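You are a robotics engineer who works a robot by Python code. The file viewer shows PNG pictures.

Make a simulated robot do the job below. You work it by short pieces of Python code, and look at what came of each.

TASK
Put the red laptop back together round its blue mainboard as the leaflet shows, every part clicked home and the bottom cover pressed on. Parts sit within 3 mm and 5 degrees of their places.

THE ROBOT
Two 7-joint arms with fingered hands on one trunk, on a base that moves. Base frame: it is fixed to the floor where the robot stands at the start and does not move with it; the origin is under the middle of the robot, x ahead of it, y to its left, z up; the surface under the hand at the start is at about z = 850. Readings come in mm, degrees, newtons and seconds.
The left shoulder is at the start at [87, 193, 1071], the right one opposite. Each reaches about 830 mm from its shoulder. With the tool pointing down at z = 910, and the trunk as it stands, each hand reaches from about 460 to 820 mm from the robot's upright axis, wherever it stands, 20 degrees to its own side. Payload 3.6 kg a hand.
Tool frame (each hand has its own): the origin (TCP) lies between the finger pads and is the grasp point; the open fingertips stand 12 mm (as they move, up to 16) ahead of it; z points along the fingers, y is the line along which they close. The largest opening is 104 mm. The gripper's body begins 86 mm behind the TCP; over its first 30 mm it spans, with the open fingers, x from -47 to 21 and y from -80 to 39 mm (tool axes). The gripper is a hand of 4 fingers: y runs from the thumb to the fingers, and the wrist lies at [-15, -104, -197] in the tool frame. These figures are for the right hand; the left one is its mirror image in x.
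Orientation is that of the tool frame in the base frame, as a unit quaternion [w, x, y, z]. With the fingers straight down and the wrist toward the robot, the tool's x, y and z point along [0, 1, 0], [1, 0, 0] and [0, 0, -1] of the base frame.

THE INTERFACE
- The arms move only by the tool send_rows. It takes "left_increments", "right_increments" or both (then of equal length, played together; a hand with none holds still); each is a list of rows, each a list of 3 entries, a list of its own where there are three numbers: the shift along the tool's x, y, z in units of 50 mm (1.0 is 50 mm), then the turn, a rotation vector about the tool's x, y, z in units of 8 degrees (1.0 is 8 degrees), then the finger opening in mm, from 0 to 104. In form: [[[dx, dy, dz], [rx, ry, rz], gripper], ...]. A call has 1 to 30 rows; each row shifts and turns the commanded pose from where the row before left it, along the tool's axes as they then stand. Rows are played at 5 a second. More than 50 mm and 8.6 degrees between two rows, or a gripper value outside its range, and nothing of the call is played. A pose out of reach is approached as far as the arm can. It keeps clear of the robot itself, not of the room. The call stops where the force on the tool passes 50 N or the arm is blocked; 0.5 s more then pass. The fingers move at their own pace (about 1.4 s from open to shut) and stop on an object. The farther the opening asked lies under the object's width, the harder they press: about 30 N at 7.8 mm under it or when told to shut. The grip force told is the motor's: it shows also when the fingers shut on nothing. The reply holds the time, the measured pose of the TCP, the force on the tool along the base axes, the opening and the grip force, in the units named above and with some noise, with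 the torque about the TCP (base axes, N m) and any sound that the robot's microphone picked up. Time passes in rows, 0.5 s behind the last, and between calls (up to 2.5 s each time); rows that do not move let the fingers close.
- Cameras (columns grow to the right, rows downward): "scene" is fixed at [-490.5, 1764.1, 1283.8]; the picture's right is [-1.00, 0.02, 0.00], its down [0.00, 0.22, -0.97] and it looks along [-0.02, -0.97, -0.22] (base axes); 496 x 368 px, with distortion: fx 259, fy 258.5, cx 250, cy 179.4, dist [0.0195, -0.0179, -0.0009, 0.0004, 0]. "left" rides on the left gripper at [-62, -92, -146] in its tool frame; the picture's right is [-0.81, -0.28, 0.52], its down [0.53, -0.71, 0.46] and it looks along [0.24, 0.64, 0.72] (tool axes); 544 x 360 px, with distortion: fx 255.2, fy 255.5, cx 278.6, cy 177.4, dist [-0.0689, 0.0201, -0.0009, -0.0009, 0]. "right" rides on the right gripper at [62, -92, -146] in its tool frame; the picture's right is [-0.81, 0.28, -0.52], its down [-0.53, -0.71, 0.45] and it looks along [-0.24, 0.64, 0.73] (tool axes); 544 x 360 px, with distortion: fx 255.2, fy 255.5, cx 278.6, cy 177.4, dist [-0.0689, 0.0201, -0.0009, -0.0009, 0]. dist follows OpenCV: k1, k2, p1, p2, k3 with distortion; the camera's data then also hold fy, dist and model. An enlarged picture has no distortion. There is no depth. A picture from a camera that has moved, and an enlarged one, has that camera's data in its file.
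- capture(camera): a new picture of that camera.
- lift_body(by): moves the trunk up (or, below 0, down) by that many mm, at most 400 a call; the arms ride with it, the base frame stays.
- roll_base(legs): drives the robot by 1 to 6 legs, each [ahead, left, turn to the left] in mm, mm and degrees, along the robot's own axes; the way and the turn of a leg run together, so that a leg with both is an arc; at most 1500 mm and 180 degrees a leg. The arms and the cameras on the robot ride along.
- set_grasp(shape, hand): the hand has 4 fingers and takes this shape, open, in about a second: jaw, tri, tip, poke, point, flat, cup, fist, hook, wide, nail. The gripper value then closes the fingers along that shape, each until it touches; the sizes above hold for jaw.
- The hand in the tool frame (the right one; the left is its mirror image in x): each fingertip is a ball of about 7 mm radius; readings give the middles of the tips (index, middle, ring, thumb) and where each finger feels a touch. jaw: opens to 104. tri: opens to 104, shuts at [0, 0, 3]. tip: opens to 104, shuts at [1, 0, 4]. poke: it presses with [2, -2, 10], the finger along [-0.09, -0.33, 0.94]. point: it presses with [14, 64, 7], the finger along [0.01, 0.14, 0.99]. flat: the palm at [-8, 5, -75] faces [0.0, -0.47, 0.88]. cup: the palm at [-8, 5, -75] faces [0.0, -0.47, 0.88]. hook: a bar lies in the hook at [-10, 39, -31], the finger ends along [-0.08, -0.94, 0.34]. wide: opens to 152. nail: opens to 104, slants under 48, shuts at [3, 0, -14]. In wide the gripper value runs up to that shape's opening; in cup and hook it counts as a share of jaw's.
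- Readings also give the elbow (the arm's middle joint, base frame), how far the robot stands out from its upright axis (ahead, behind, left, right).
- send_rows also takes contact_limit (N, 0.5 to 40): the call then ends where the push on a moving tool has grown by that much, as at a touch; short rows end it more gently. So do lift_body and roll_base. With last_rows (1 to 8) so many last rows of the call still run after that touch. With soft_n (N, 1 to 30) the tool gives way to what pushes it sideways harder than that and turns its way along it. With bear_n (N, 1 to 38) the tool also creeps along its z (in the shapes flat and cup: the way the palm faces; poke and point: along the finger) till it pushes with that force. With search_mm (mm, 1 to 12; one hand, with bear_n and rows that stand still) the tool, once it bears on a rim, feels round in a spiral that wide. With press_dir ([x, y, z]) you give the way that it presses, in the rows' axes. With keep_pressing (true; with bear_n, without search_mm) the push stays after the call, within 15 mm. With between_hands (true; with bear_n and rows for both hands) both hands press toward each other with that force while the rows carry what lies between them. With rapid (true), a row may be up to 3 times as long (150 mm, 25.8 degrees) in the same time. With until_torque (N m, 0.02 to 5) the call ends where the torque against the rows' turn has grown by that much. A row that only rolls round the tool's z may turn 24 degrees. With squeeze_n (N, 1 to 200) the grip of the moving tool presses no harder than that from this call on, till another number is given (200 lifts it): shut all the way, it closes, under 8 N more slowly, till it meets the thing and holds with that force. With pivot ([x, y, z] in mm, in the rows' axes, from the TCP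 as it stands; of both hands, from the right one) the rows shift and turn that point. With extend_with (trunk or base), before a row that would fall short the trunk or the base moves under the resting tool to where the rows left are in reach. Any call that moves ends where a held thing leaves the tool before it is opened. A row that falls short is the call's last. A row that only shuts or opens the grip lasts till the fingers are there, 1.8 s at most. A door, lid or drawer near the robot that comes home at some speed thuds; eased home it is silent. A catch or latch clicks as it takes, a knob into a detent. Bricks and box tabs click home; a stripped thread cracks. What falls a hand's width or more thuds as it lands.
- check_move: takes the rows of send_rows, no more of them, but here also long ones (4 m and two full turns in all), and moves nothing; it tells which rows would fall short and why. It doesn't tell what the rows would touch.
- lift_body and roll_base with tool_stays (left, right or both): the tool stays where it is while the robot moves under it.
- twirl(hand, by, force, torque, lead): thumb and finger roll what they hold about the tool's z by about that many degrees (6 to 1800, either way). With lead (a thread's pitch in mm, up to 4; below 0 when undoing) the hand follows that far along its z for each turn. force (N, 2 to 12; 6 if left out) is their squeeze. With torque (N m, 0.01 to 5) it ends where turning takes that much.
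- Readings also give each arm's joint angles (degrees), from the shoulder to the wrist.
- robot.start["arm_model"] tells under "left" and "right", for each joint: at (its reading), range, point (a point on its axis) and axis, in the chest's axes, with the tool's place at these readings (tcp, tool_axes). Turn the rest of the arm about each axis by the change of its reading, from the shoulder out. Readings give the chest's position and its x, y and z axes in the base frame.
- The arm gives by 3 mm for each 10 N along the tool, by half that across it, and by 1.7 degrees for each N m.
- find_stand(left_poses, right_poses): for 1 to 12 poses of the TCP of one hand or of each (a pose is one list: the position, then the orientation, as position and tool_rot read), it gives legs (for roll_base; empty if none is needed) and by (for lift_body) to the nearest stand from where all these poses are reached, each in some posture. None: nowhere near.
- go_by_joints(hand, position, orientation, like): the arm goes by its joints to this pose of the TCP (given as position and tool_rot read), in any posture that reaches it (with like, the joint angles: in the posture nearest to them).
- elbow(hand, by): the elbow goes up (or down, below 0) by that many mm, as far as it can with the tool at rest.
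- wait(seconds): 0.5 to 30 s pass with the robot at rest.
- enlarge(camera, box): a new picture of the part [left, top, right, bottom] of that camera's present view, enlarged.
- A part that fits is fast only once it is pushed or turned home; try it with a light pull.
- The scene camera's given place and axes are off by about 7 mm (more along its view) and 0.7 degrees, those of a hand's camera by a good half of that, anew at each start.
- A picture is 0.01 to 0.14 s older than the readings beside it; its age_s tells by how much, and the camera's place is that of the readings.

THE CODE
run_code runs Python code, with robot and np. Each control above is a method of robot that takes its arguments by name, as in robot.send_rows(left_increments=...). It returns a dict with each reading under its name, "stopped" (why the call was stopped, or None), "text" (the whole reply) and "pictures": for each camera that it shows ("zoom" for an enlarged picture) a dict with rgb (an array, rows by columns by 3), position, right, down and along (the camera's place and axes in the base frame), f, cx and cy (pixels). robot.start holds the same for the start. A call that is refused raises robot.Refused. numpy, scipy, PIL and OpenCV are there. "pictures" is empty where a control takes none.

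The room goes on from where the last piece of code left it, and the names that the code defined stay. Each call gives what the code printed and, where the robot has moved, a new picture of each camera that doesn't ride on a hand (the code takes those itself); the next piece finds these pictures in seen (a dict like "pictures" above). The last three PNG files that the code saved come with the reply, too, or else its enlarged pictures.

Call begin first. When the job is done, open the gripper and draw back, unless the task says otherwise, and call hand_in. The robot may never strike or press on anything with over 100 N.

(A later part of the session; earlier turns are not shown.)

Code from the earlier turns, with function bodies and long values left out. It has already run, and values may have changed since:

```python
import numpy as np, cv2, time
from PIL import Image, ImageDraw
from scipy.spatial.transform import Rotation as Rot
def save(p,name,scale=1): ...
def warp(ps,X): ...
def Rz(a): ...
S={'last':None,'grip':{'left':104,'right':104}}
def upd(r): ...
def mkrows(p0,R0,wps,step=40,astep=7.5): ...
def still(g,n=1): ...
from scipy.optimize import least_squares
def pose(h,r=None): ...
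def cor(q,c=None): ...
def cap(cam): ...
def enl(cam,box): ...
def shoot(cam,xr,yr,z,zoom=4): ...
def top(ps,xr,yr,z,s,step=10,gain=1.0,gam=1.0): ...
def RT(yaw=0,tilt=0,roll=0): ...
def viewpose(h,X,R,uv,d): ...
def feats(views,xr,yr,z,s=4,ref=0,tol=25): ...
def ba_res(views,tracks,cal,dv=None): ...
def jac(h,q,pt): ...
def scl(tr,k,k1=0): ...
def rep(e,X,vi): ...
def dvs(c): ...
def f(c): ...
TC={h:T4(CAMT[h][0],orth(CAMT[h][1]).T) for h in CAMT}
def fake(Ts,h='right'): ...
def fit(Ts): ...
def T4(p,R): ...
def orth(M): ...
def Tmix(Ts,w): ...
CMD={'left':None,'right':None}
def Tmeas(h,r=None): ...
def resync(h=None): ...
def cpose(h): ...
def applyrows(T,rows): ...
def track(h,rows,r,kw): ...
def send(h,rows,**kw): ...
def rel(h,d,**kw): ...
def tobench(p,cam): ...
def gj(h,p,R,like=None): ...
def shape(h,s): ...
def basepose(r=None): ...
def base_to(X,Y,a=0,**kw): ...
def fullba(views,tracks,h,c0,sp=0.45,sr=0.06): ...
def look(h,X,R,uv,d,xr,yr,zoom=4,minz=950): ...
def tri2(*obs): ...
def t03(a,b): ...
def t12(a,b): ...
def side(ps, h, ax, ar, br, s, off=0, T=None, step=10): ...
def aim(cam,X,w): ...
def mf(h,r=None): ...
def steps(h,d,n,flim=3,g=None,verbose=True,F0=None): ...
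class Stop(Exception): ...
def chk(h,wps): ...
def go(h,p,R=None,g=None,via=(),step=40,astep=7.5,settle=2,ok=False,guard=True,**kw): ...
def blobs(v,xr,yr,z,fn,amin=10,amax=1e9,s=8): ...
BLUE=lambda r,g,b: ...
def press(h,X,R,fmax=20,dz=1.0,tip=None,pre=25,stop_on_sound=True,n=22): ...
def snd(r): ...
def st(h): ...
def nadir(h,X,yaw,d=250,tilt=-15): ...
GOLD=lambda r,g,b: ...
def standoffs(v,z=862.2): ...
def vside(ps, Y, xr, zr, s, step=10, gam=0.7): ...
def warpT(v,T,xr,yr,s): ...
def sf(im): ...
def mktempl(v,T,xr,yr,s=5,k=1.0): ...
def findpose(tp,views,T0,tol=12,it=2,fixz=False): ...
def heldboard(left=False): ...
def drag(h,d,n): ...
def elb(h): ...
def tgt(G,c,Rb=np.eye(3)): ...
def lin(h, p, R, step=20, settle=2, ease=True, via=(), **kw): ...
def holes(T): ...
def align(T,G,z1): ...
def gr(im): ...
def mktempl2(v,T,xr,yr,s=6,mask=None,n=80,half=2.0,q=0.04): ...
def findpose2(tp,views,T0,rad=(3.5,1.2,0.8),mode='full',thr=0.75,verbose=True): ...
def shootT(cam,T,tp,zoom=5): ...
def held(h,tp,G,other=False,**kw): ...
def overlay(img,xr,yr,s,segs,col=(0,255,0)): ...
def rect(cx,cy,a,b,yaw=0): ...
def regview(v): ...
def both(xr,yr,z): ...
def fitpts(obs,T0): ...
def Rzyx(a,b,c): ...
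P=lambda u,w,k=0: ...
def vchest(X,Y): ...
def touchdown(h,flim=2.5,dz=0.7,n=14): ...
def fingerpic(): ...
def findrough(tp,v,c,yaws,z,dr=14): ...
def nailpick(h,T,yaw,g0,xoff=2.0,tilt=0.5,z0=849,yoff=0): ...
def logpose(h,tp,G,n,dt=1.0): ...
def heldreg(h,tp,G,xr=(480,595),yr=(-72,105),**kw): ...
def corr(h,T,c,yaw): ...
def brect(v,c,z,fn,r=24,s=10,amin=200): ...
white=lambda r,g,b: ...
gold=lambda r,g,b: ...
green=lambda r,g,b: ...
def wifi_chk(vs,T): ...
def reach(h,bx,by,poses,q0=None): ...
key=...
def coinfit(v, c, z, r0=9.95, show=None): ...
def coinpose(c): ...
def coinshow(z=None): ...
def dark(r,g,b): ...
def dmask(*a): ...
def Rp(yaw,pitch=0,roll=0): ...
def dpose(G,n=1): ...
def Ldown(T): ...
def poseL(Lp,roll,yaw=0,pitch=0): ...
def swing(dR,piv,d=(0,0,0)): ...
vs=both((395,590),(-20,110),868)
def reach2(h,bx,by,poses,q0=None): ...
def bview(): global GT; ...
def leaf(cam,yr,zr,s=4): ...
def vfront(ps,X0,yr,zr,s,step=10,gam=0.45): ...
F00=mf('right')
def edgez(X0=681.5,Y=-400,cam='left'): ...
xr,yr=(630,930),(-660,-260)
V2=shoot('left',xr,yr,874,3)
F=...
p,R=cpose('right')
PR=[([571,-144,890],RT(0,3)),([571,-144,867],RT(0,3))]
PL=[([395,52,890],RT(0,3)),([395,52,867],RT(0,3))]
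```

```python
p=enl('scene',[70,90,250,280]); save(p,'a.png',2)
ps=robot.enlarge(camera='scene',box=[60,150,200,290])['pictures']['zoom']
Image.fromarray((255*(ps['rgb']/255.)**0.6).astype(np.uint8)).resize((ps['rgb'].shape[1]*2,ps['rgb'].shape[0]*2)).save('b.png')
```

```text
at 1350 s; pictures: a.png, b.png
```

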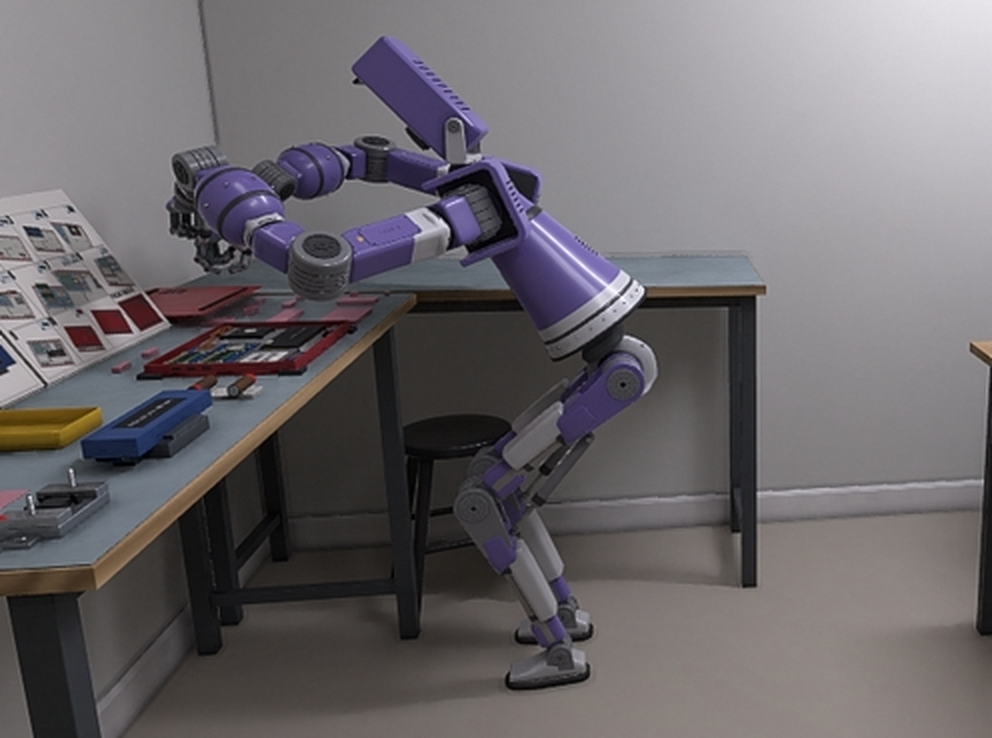

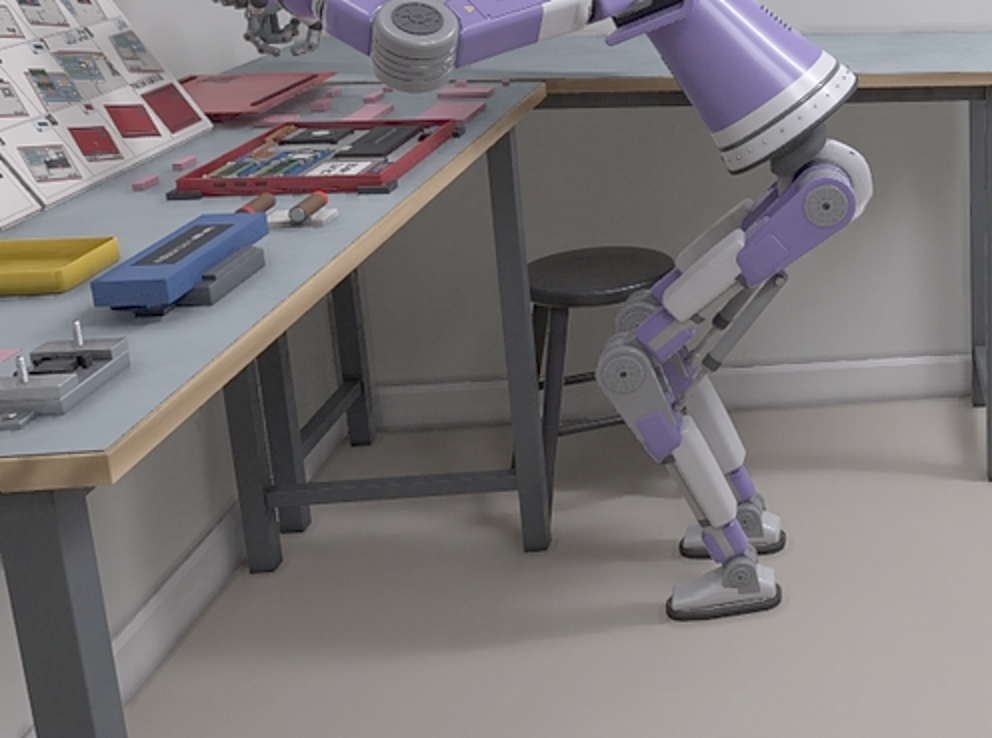

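```python
p,R=cpose('left'); go('left',[600,-300,980],RT(-20,8),step=30)
r=base_to(112,-405); print(basepose(), r['stopped']); st('right'); st('left')
shape('left','nail')
go('right',[800,-542,930],RT(0,3),g=12,step=25); st('right')
go('left',[676,-340,930],RT(0,3),g=12,step=25); st('left'); print(elb('left').round(),elb('right').round())
xr,yr=(640,900),(-620,-265)
V1=shoot('right',xr,yr,874,3); V2=shoot('left',xr,yr,874,3)
print(cor(V1[0])['position'].round(),cor(V2[0])['position'].round())
Image.fromarray(top(V1,xr,yr,874.5,4,10,gam=0.6)).save('a.png'); Image.fromarray(top(V2,xr,yr,874.5,4,10,gam=0.6)).save('b.png')
```

```text
[] (array([ 107.54369301, -411.40826936]), 0.29999999999999893)
(array([ 107.54369301, -411.40826936]), 0.29999999999999893) None
right p [ 723.9 -453.2  916. ] ytr [0.2 0.4 0.2] open 13.8 gf 0.0 F [ 0.4  1.1 -1.2] q [141, 28, -105, 96, 68, -69, 75] 
left p [ 648.  -289.8  979. ] ytr [-20.    7.9   0.1] open 0.1 gf 0.1 F [-1.2 -0.4 -0.2] q [106, 46, -50, 120, 60, -88, 42] 
[] 97.3 [[-0.1, 57.2, 3.5], [9.2, -4.4, -47.3], [25.3, -7.4, -54.9], [-1.1, -56.7, 1.4]]
right p [ 798.  -541.9  931.6] ytr [-0.1  2.8 -0.2] open 13.0 gf 0.1 F [0.3 0.1 0.1] q [140, 33, -106, 81, 72, -60, 56] 
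left p [ 675.4 -340.4  930.5] ytr [ 0.2  2.8 -0. ] open 19.3 gf 0.0 F [-0.2 -0.4  0.1] q [107, 30, -59, 111, 44, -100, 63] 
[ 466.  -80. 1002.] [ 464. -743. 1140.]
[ 702. -475. 1066.] [ 577. -405. 1076.]
at 1357 s; pictures: scene, a.png, b.png
```

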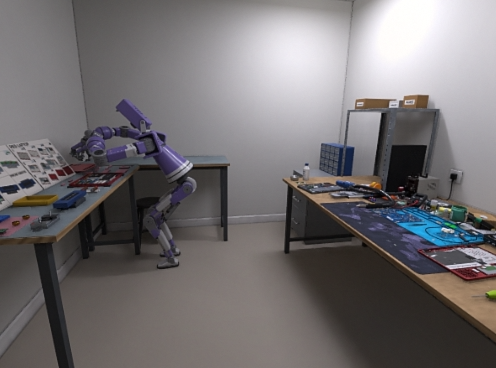

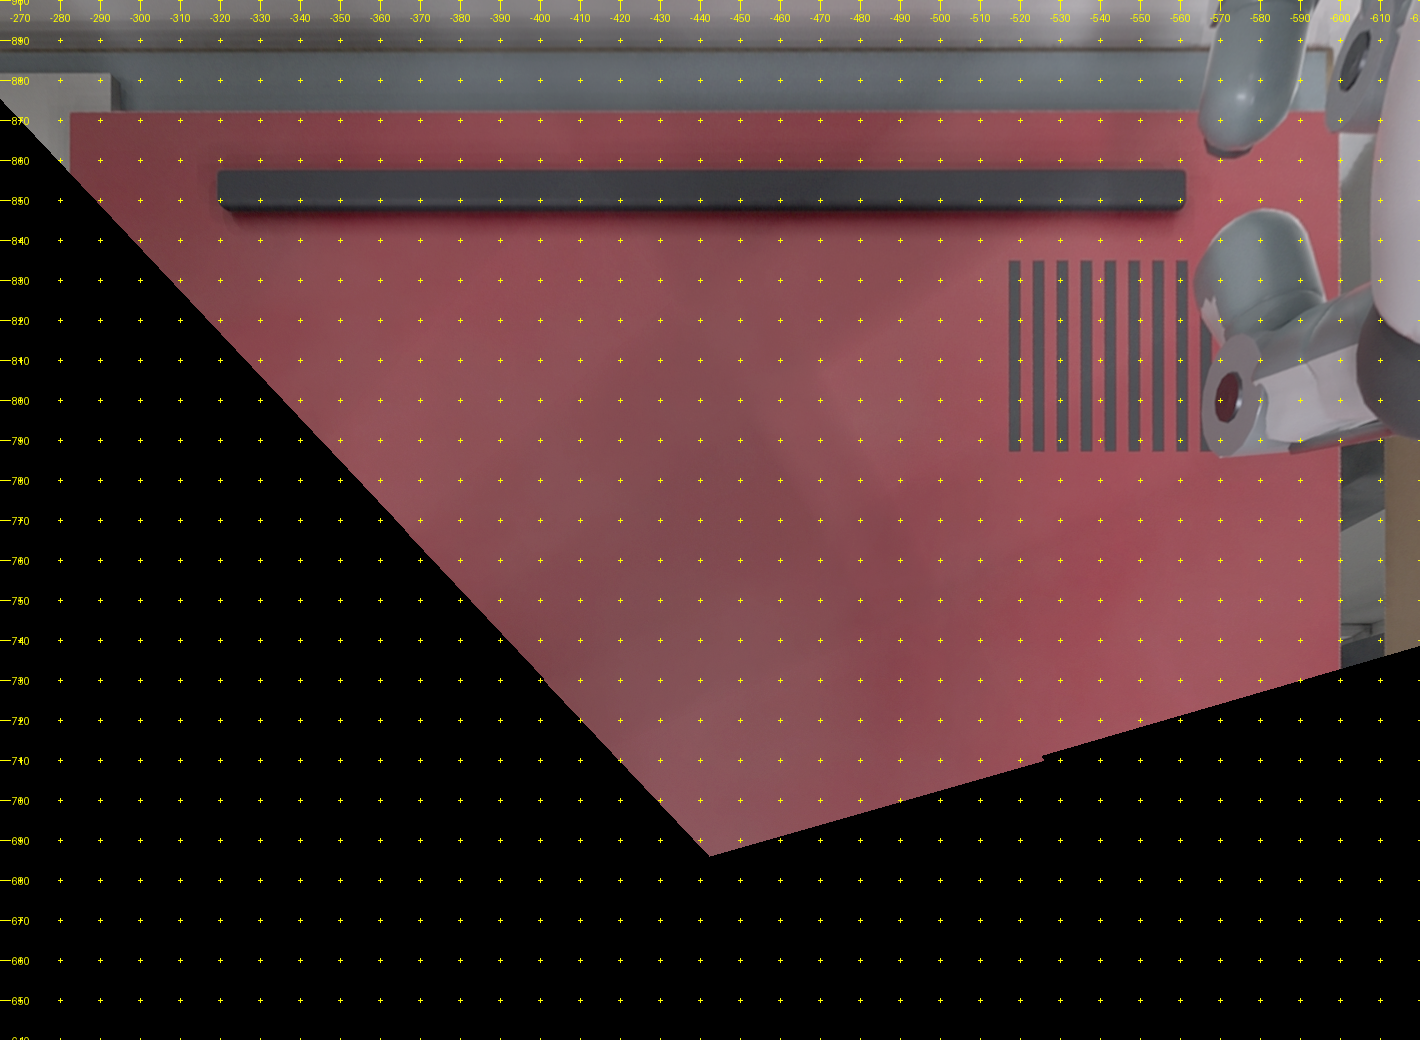

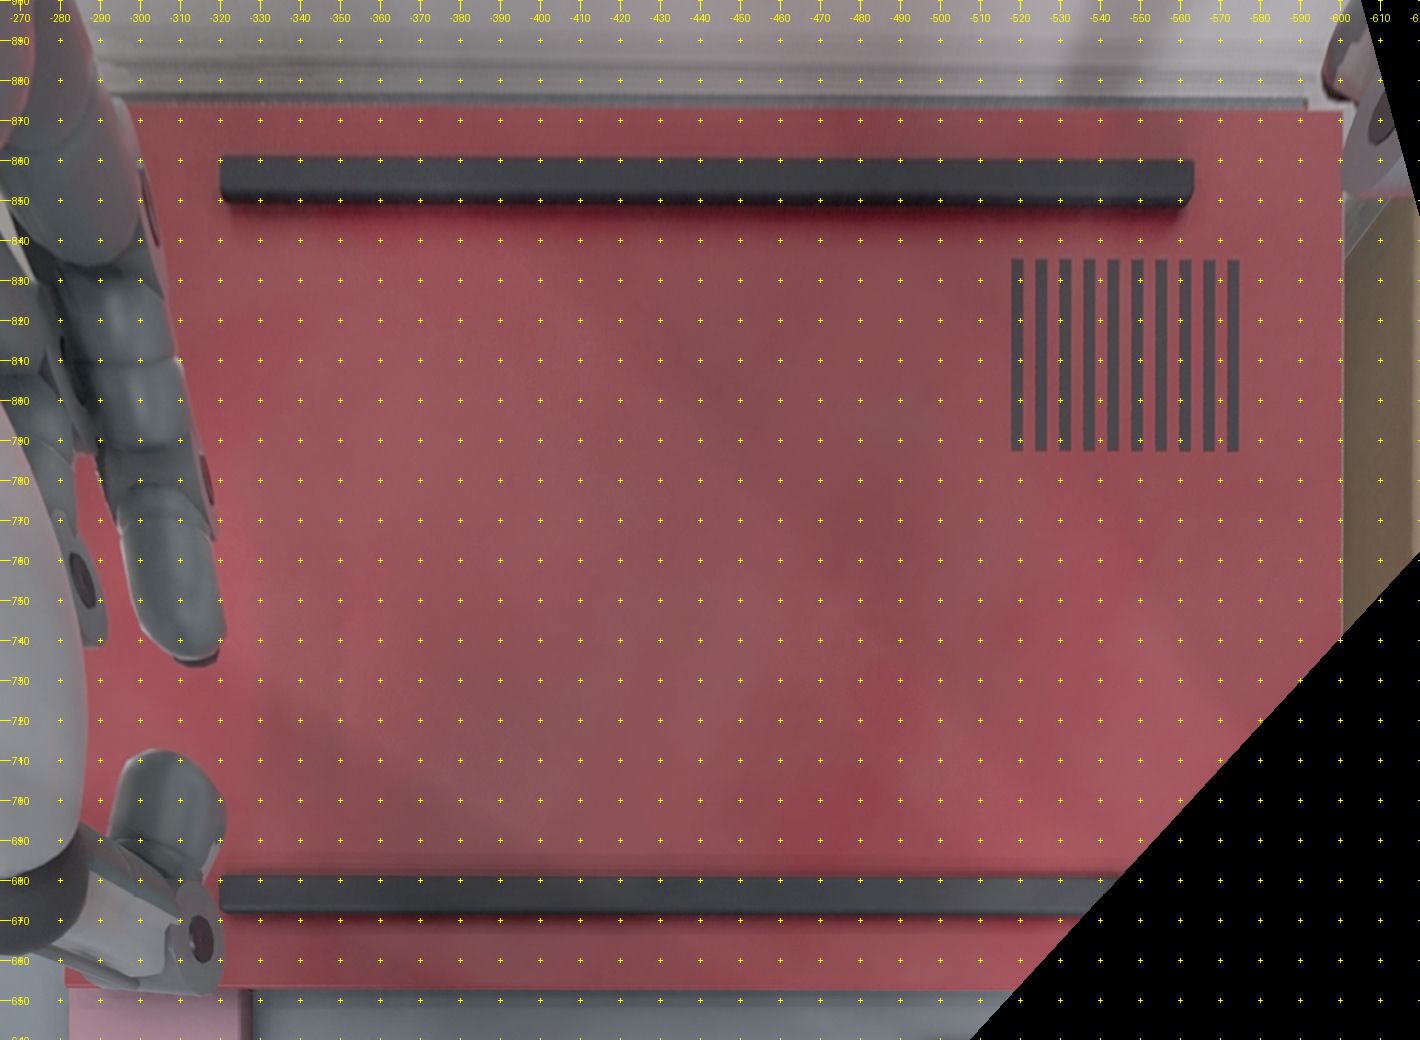

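```python
r=upd(robot.elbow(hand='left',by=60)); print(elb('left').round()); st('left')
R=RT(0,3.5)
go('right',[840,-541.5,895],R,step=15); 
r=go('right',[852.3,-541.5,880],R,step=4,settle=4,contact_limit=2.5,ok=True); print(r['stopped']); st('right')
v=shoot('right',(820,880),(-580,-480),875,5)
Image.fromarray(top(v,(820,900),(-580,-480),875,9,5,gam=0.6)).save('a.png')
save(aim('left',[860,-541,890],110),'b.png',2); save(cap('right'),'c.png',2)
```

```text
[ 462.  -60. 1058.]
left p [ 675.2 -340.3  930.6] ytr [ 0.2  2.8 -0. ] open 12.1 gf 0.1 F [-0.2  1.  -0.2] q [120, 34, -76, 111, 53, -91, 71] 
None
right p [ 852.2 -541.4  881.1] ytr [-0.2  3.6  0.2] open 13.0 gf 0.0 F [-0.1 -0.2  0.3] q [131, 25, -103, 62, 71, -53, 48]
at 1361 s; pictures: scene, a.png, b.png, c.png
```

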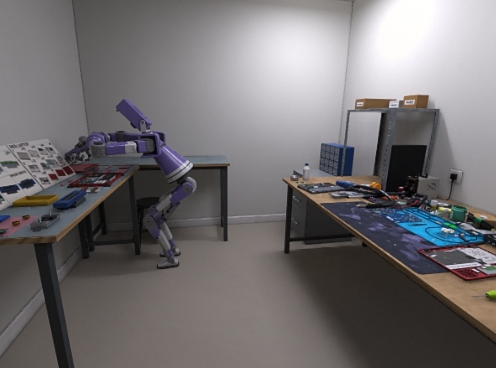

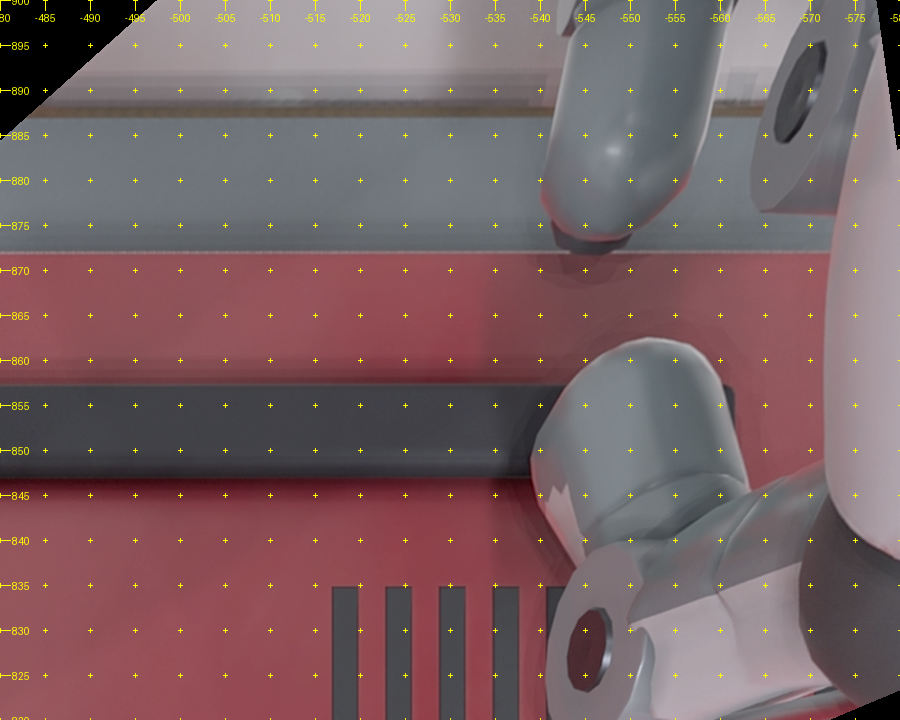

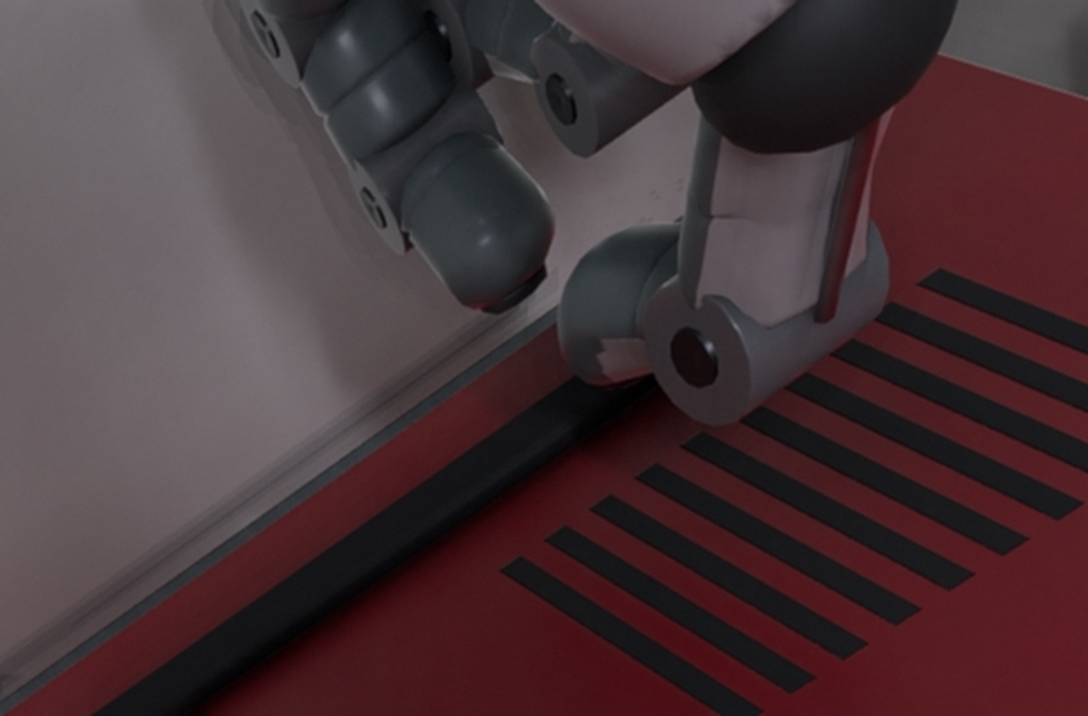

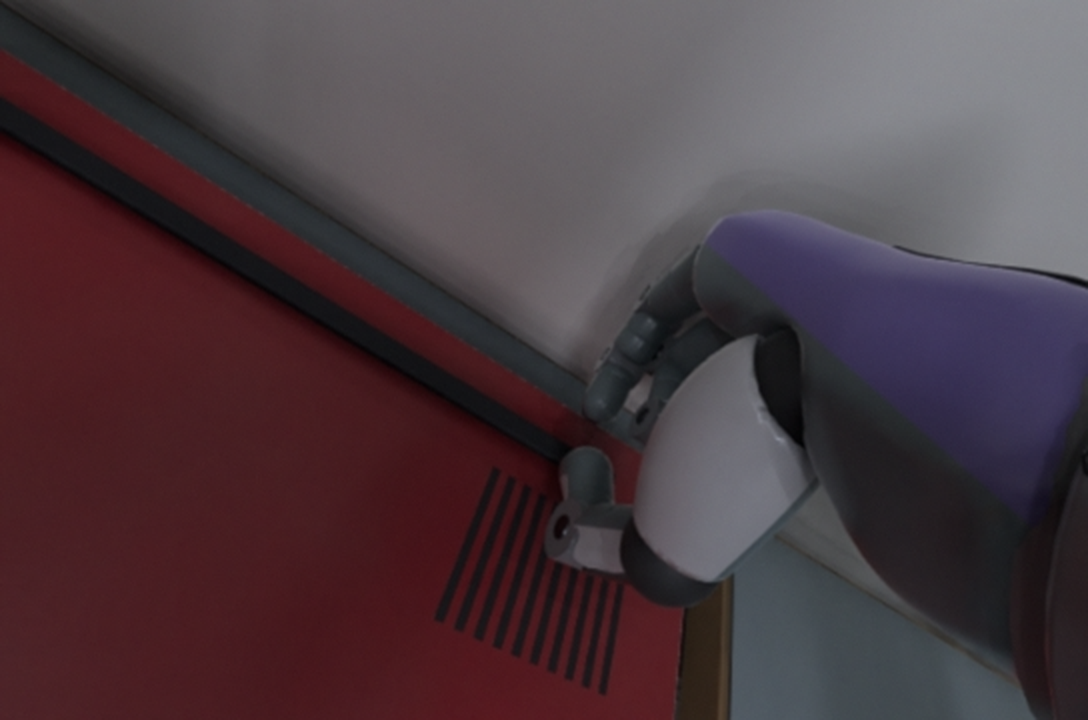

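```python
R=RT(0,3.5)
FR0=mf('right',send('right',still(12,5)))
go('right',[851.8,-541.5,871],R,step=4,settle=4); st('right')
touchdown('right',flim=2.2); st('right')
r=send('right',still(0,7),squeeze_n=8,bear_n=2.5); S['grip']['right']=0; st('right'); print(snd(r), r[key]); resync('right')
go('left',[676.3,-341,895],R,step=15); go('left',[676.3,-341,880],R,step=6,settle=4); st('left'); print(elb('left').round())
FL0=mf('left',send('left',still(12,5)))
v=shoot('left',(645,710),(-400,-300),875,5)
Image.fromarray(top(v,(645,710),(-400,-300),875,9,5,gam=0.6)).save('a.png')
save(aim('left',[852,-541,880],80),'b.png',2); save(aim('right',[852,-541,880],100),'c.png',2)
```

```text
right p [ 852.2 -540.9  871.6] ytr [-0.2  3.6  0.2] open 13.0 gf 0.0 F [ 0.  -0.2  0.2] q [130, 25, -103, 63, 70, -52, 49] 
  z 866.9 867.3 [-0.5  0.1  1.3] [None, None, None, [2.2, -14.4, -7.7]]
  z 866.2 867.3 [-0.9 -0.   2.3] [None, None, None, [1.6, -13.4, -6.8]]
right p [ 853.  -541.5  867.3] ytr [-0.2  3.6  0.2] open 12.9 gf 0.0 F [-0.8 -0.2  2.6] q [129, 25, -103, 62, 70, -52, 49] [None, None, None, [1.6, -13.4, -6.8]]
right p [ 852.2 -541.2  867. ] ytr [-0.2  3.8  0.2] open 5.4 gf 8.3 F [2.2 0.1 2.1] q [129, 25, -103, 62, 70, -52, 49] [[0.5, 3.8, -9.1], None, None, [0.2, -5.2, -8.7]]
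[] [[4.0, 8.4, -14.8], [-8.6, -3.5, -56.5], [-24.6, -5.3, -65.1], [1.7, -11.1, -16.5]]
left p [ 676.9 -339.9  879. ] ytr [-0.3  3.4  0.2] open 12.1 gf 0.0 F [0.1 0.2 0.1] q [114, 35, -78, 112, 46, -87, 73] 
[ 459.  -56. 1030.]
at 1376 s; pictures: scene, a.png, b.png, c.png
```

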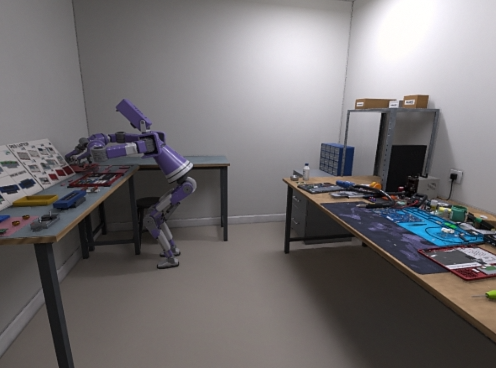

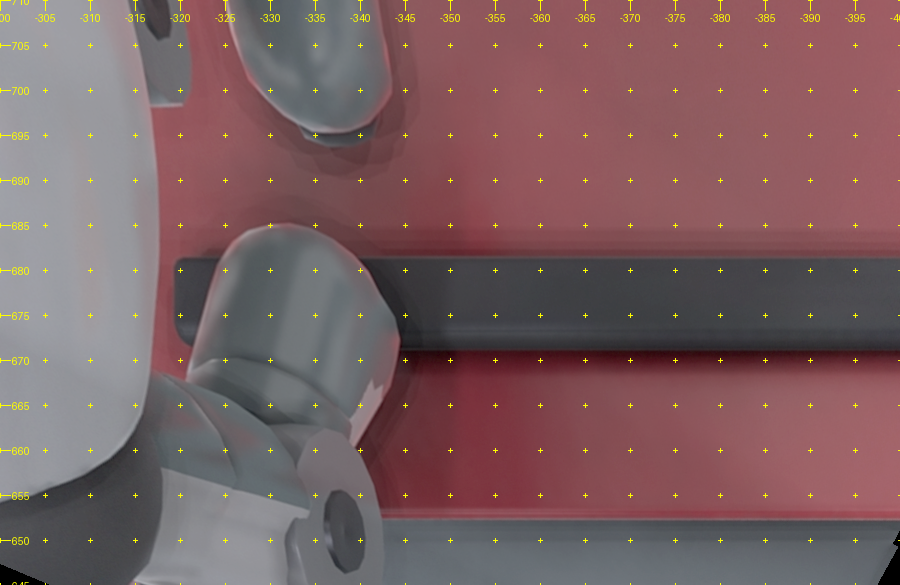

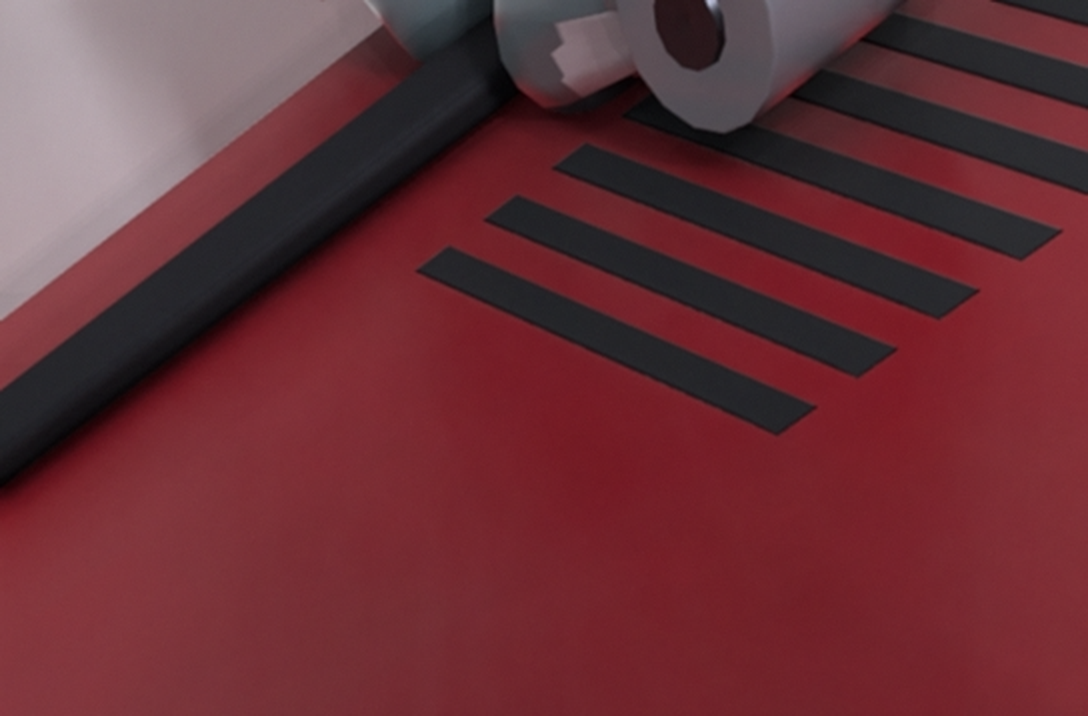

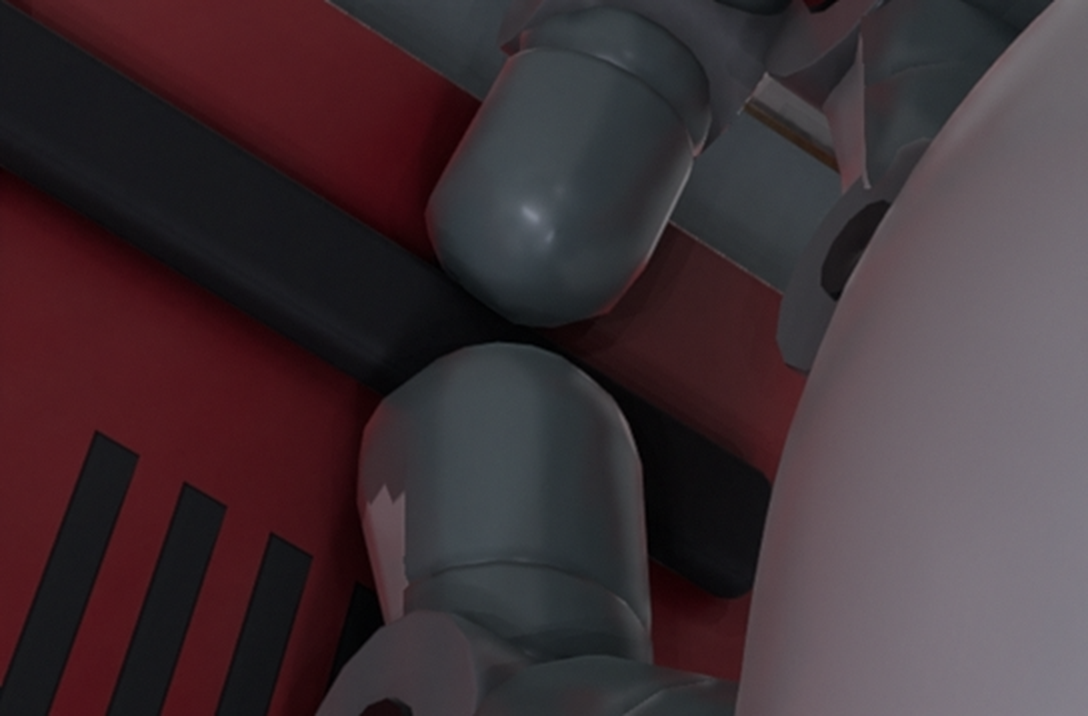

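```python
R=RT(0,2.5)
go('left',[676.6,-341,871],R,step=4,settle=4); st('left')
touchdown('left',flim=1.8); st('left'); st('right')
r=send('left',still(0,7),squeeze_n=8,bear_n=2); S['grip']['left']=0; st('left'); print(snd(r), r['left_fingertips']); resync('left'); st('right')
save(aim('left',[676,-341,880],100),'b.png',2)
```

```text
left p [ 675.6 -341.8  870.9] ytr [-0.3  2.9 -0.1] open 12.1 gf 0.0 F [ 0.1 -0.1 -0.2] q [115, 35, -80, 111, 46, -86, 73] 
  z 866.8 866.8 [-0.5  0.1  1.4] [None, None, None, [-2.6, -13.0, -7.0]]
  z 866.1 866.4 [-0.6 -0.1  1.9] [None, None, None, [-3.0, -13.7, -8.2]]
left p [ 676.3 -341.7  866.4] ytr [-0.3  2.9 -0.1] open 12.1 gf 0.1 F [-0.5 -0.2  1.7] q [114, 35, -80, 111, 46, -85, 74] [None, None, None, [-3.0, -13.7, -8.2]]
right p [ 852.2 -541.3  867.1] ytr [-0.2  3.8  0.2] open 5.4 gf 7.5 F [ 3.3 -0.   2.1] q [130, 25, -103, 63, 70, -52, 49] [[1.6, 4.1, -8.6], None, None, [-0.1, -4.1, -8.9]]
left p [ 676.6 -341.7  866.5] ytr [-0.3  2.9 -0.1] open 4.7 gf 7.6 F [0.4 0.1 2.1] q [114, 35, -80, 111, 46, -85, 74] [[-0.9, 3.9, -9.7], None, None, [0.3, -5.2, -9.1]]
[] [[-3.8, 8.0, -12.8], [9.1, -3.1, -58.2], [25.2, -3.5, -67.0], [-2.8, -11.2, -15.0]]
right p [ 852.2 -541.3  867.1] ytr [-0.2  3.8  0.2] open 5.4 gf 8.4 F [ 3.1 -0.2  2.7] q [130, 25, -103, 63, 70, -52, 49] [[1.8, 3.9, -8.5], None, None, [0.4, -4.9, -8.9]]
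at 1386 s; pictures: scene, b.png
```

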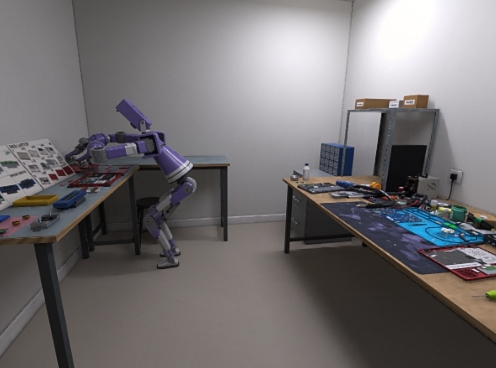

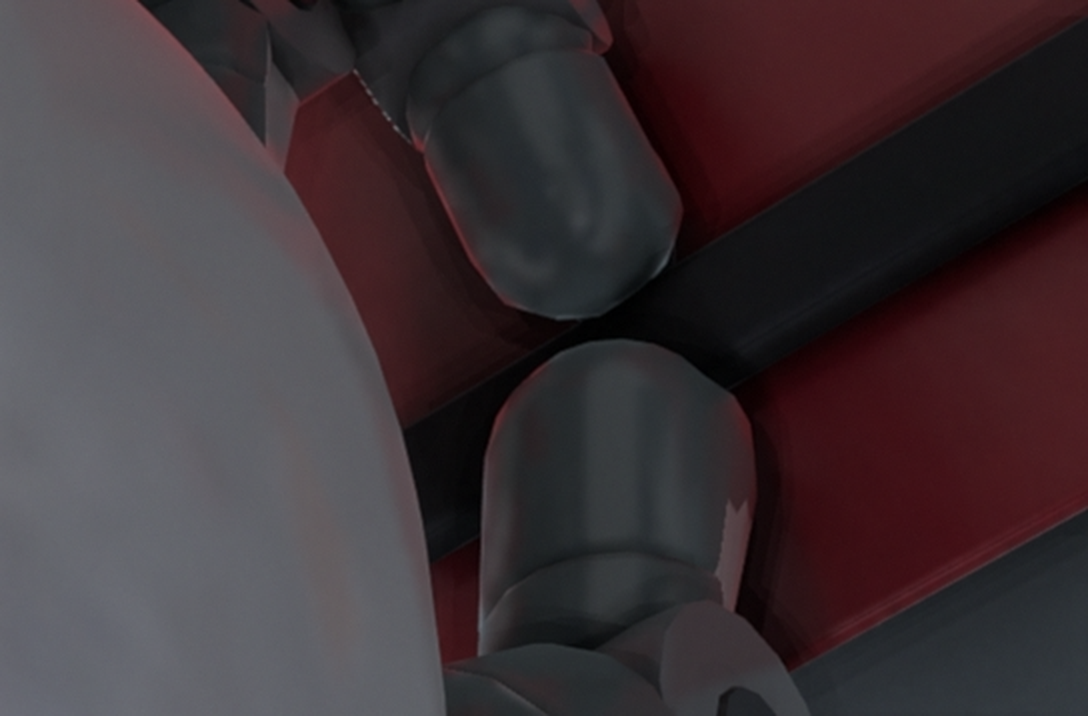

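```python
def two(tl,tr,n=1,settle=3,ease=False,**kw):
    rows={}
    for h,(p,R) in (('left',tl),('right',tr)):
        p0,R0=cpose(h); g=S['grip'][h]; rv=Rot.from_matrix(R0.T@R).as_rotvec(); rr=[]; T0=CMD[h].copy()
        pc,Rc=p0,R0
        for i in range(1,n+1):
            t=i/n
            if ease: t=t*t*(3-2*t)
            pn=p0+(np.array(p)-p0)*t; Rn=R0@Rot.from_rotvec(rv*t).as_matrix()
            rr.append([(Rc.T@(pn-pc)/50).tolist(),(np.degrees(Rot.from_matrix(Rc.T@Rn).as_rotvec())/8).tolist(),g]); pc,Rc=pn,Rn
        rows[h]=rr+still(g,settle)
    r=upd(robot.send_rows(left_increments=rows['left'],right_increments=rows['right'],**kw))
    for h in rows: CMD[h]=applyrows(CMD[h],rows[h])
    if r['stopped']: print('STOP',r['stopped']); resync()
    ex=[l for l in snd(r) if 'touch' not in l]
    if ex: print(ex)
    return r
def tmove(dl,dr=None,n=1,settle=3,**kw):
    dr=dl if dr is None else dr
    (pl,Rl),(pr,Rr)=cpose('left'),cpose('right')
    return two((pl+np.array(dl,float),Rl),(pr+np.array(dr,float),Rr),n,settle,**kw)
def st2():
    r=S['last']
    for h,F0 in (('left',FL0),('right',FR0)):
        t=r.get(h+'_touch'); print('  ',h[0],pose(h)[0].round(1),'F',(mf(h)-F0).round(1),'op',r[h+'_opening'],r[h+'_finger_force'],[t[0],t[3]] if t else None)
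def holds(): 
    r=S['last']; return all(r.get(h+'_touch') and r[h+'_opening']>1.5 for h in ('left','right'))
print(mkrows(*cpose('left'),[(cpose('left')[0]+[1,2,3],cpose('left')[1]@Rz(1),0)]))
tmove([0.4,0,0],[0.9,0,0]); st2()
for i in range(6):
    tmove([0.2,0,1.2]); print(i); st2()
    if not holds(): break
print(edgez(653,-400))
save(aim('left',[700,-400,880],300),'b.png',2)
```

```text
[[[0.03999605653133461, 0.02279022939048706, -0.058999329710355736], [-2.0626079455755385e-17, 4.640454173395902e-19, 0.12499999999999997], 0.0]]
   l [ 676.5 -341.7  866.7] F [0.7 0.2 0.9] op 4.7 8.0 [[-1.1, 4.6, -8.9], [-0.6, -5.1, -9.3]]
   r [ 852.4 -541.2  867.1] F [ 1.2 -0.8  4.3] op 5.4 8.1 [[1.4, 3.9, -9.4], [0.4, -4.7, -9.5]]
0
   l [ 676.5 -341.6  866.7] F [ 0.2 -0.4  0.7] op 4.7 7.9 [[-1.0, 3.7, -9.5], [-0.3, -5.0, -9.4]]
   r [ 852.4 -541.2  867.2] F [ 0.7 -0.   3.2] op 5.1 7.8 [[1.0, 3.7, -9.2], [-0.2, -5.4, -9.1]]
1
   l [ 678.4 -341.5  868.2] F [ 0.3  0.9 -0.8] op 4.3 8.6 [[-1.1, 3.3, -9.0], [0.1, -5.3, -9.0]]
   r [ 852.9 -542.   866.6] F [-0.  -0.3  0.7] op 4.6 7.7 [[1.2, 3.4, -8.9], [0.2, -6.5, -8.9]]
2
   l [ 679.1 -342.4  869.9] F [ 0.1  0.5 -0.8] op 4.3 8.0 [[-0.9, 4.6, -9.3], [0.3, -5.4, -9.2]]
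   r [ 852.4 -541.4  868.1] F [-0.1 -0.3 -0.5] op 4.5 7.4 [[0.9, 3.2, -9.5], [0.7, -5.2, -8.4]]
3
   l [ 677.6 -341.9  870.2] F [ 0.1 -0.3 -0.5] op 4.3 8.5 [[-0.4, 3.5, -7.5], [0.1, -4.9, -9.0]]
   r [ 853.6 -542.3  869.5] F [ 0.1  0.2 -0.1] op 4.7 8.2 [[1.4, 2.7, -9.3], [0.1, -5.8, -9.3]]
4
   l [ 678.2 -341.3  872.4] F [ 0.7 -0.2 -1.2] op 4.3 8.0 [[-0.3, 4.1, -7.5], [0.3, -4.9, -8.7]]
   r [ 853.7 -541.2  871.3] F [ 0.1  0.2 -0.2] op 4.7 8.3 [[0.8, 3.3, -9.4], [0.7, -6.2, -9.5]]
5
   l [ 678.5 -341.9  874.2] F [-0.1  0.4 -1.3] op 4.3 8.0 [[0.3, 3.9, -8.8], [-0.3, -5.3, -9.0]]
   r [ 852.3 -539.8  873.1] F [-0.4  0.3 -0.1] op 4.7 8.2 [[1.1, 2.8, -9.5], [0.2, -6.2, -8.5]]
881.17
at 1392 s; pictures: scene, b.png
```

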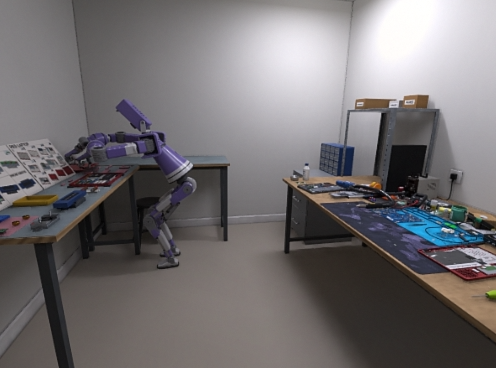

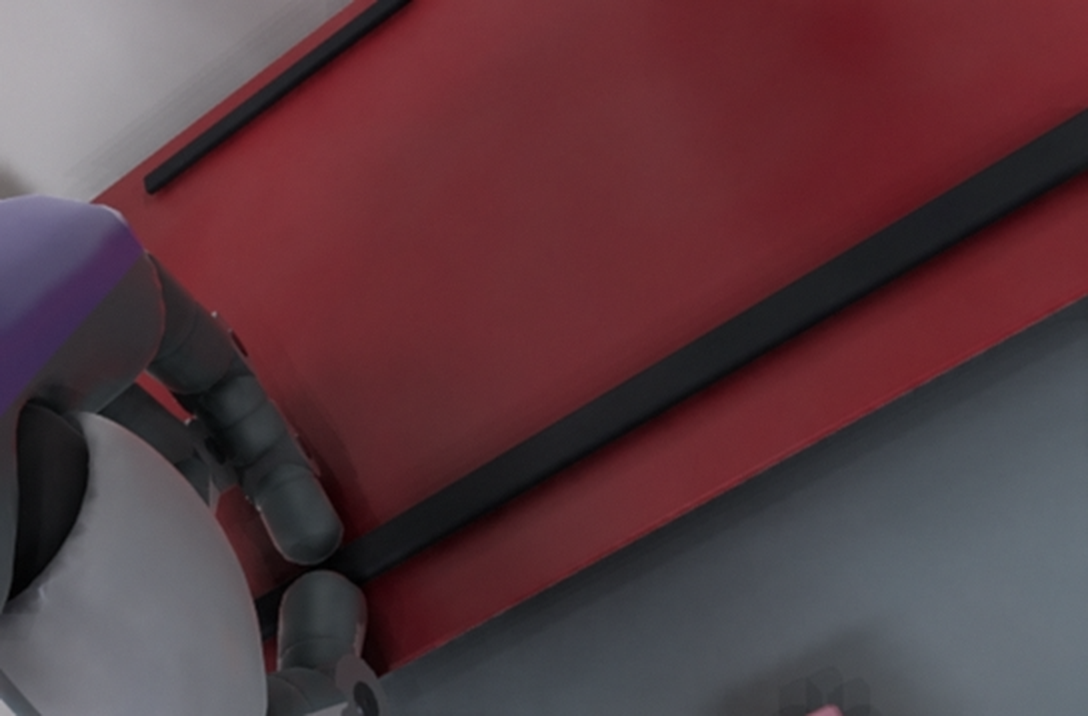

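```python
def cover_model(outer=True):
    E=[]  # point, tangent, normal toward the non-red side
    def line(a,b,nrm,n,tag):
        a=np.array(a,float); b=np.array(b,float); t=(b-a)/np.linalg.norm(b-a)
        for u in np.linspace(0,1,n): E.append((a+(b-a)*u,t,np.array(nrm,float),tag))
    if outer:
        line([109.9,-154,-0.3],[109.9,154,-0.3],[1,0,0],24,'far'); line([-109.9,-154,-1.3],[-109.9,154,-1.3],[-1,0,0],24,'near')
        line([-104,159.9,-0.3],[104,159.9,-0.3],[0,1,0],18,'left'); line([-104,-159.9,-0.3],[104,-159.9,-0.3],[0,-1,0],18,'right')
    for x in (-88,88):
        line([x-4,-114,0.2],[x-4,114,0.2],[1,0,0],20,'fn'); line([x+3.7,-114,2.7],[x+3.7,114,2.7],[-1,0,0],20,'ff')
        line([x-1.5,120.3,2.7],[x+1.5,120.3,2.7],[0,-1,0],3,'fe'); line([x-1.5,-120.3,2.7],[x+1.5,-120.3,2.7],[0,1,0],3,'fe')
    line([30,-76.6,0.2],[67,-76.6,0.2],[0,-1,0],6,'v'); line([30,-133.6,0.2],[67,-133.6,0.2],[0,1,0],6,'v')
    return E
def redness(im): im=im.astype(float); return (im[...,0]-(im[...,1]+im[...,2])/2)
def coverfit(views,T0,outer=True,rads=(6,2.5,1.5),verbose=True,shift=True):
    E=cover_model(outer); P=np.array([e[0] for e in E]); Tn=np.array([e[1] for e in E]); N=np.array([e[2] for e in E]); tags=np.array([e[3] for e in E])
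    T=T0.copy()
    for rad in rads:
        obs=[]
        for k,v in enumerate(views):
            ds=np.arange(-rad-1,rad+1.01,0.1); Pw=P@T[:3,:3].T+T[:3,3]; Nw=N@T[:3,:3].T; Tw=Tn@T[:3,:3].T
            ims=[warp([cor(p) for p in v],Pw[:,None,:]+ds[None,:,None]*Nw[:,None,:]+a*Tw[:,None,:]) for a in (-0.6,0,0.6)]
            im=np.mean(ims,0); rd=redness(im); o=cor(v[0])['position']
            for i in range(len(E)):
                if (im[i].sum(1)<1).any(): continue
                best=None; m=10
                f=rd[i]; c=np.cumsum(np.r_[0,f]); j=np.arange(m,len(f)-m); sc=(c[j]-c[j-m])/m-(c[j+m]-c[j])/m
                jj=j[np.argmax(sc)]; hi=f[jj-m:jj-3].mean(); lo=f[jj+3:jj+m].mean()
                if hi<14 or lo>0.45*hi or jj in (j[0],j[-1]): continue
                g=np.clip((f[jj-m:jj+m]-lo)/(hi-lo),0,1); d=ds[jj-m]-0.05+g.sum()*0.1
                ray=Pw[i]+d*Nw[i]-o; obs.append((i,k,o,ray/np.linalg.norm(ray)))
        I=np.array([a[0] for a in obs]); K=np.array([a[1] for a in obs]); O=np.array([a[2] for a in obs]); Ry=np.array([a[3] for a in obs])
        def mk(x): return T4(T[:3,3]+x[:3],Rot.from_rotvec(np.radians(x[3:6])).as_matrix()@T[:3,:3])
        def f(x):
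            M=mk(x); Pw=P[I]@M[:3,:3].T+M[:3,3]; n=np.cross(Tn[I]@M[:3,:3].T,Ry); n/=np.linalg.norm(n,axis=1)[:,None]
            sh=np.where(K[:,None]==0,1,-1)*x[6:9] if len(views)>1 else 0
            return np.r_[((Pw-O-sh)*n).sum(1),x[6:9]*0.3,x[:6]*0.002]
        s_=least_squares(f,np.zeros(9),loss='soft_l1',f_scale=0.15); T=mk(s_.x)
    res=s_.fun[:len(I)]
    if verbose: print('  cover n',[int((K==k).sum()) for k in range(len(views))],'med',np.median(abs(res)).round(2),'pos',T[:3,3].round(2),'ypr',Rot.from_matrix(T[:3,:3]).as_euler('ZYX',degrees=True).round(2),'camshift',s_.x[6:9].round(1))
    coverfit.dbg=(tags[I],K,res)
    return T
def cviews(T,zoom=3):
    c=T[:3,3]; return [shoot(h,(c[0]-120,c[0]+120),(c[1]-170,c[1]+170),c[2],zoom) for h in ('right','left')]
TC=T4([764,-441,881],np.eye(3)); vs=cviews(TC)
TC=coverfit(vs,TC); coverfit([vs[0]],TC); coverfit([vs[1]],TC); TC=coverfit(vs,TC)
tg,K,res=coverfit.dbg
for t in set(tg):
    print(t,[(int(((tg==t)&(K==k)).sum()),np.median(res[(tg==t)&(K==k)]).round(2) if ((tg==t)&(K==k)).any() else None) for k in (0,1)])
Image.fromarray(top(vs[1],(640,900),(-620,-265),TC[2,3],3,20,gam=0.6)).save('a.png')
```

```text
Traceback (most recent call last):
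  File "code211", line 45, in <module>
    TC=T4([764,-441,881],np.eye(3)); vs=cviews(TC)
                                        ~~~~~~^^^^
  File "code211", line 44, in cviews
    c=T[:3,3]; return [shoot(h,(c[0]-120,c[0]+120),(c[1]-170,c[1]+170),c[2],zoom) for h in ('right','left')]
                       ~~~~~^^^^^^^^^^^^^^^^^^^^^^^^^^^^^^^^^^^^^^^^^^^^^^^^^^^^^
IndexError: only integers, slices (`:`), ellipsis (`...`), numpy.newaxis (`None`) and integer or boolean arrays are valid indices
at 1392 s; pictures: none, as the robot has not moved
```

```python
import traceback
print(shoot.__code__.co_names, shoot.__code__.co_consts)
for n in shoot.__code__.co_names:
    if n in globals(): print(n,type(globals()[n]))
try: v=shoot('right',(640,900),(-620,-265),881,3); print(len(v))
except Exception as e: traceback.print_exc()
print(type(TC), TC)
```

```text
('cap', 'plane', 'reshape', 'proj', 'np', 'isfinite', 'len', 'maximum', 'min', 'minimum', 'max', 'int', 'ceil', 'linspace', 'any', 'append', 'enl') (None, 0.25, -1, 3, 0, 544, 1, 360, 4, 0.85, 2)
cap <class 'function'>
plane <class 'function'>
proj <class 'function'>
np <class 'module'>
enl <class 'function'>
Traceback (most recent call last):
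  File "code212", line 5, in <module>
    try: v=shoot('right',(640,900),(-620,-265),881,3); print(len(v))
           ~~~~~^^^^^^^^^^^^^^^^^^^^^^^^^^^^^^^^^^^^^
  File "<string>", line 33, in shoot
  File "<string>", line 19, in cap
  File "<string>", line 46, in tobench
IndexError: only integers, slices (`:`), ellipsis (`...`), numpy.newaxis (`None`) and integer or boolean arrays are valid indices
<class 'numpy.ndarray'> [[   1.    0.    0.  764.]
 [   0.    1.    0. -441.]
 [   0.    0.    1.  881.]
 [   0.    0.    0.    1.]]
at 1392 s; pictures: none, as the robot has not moved
```

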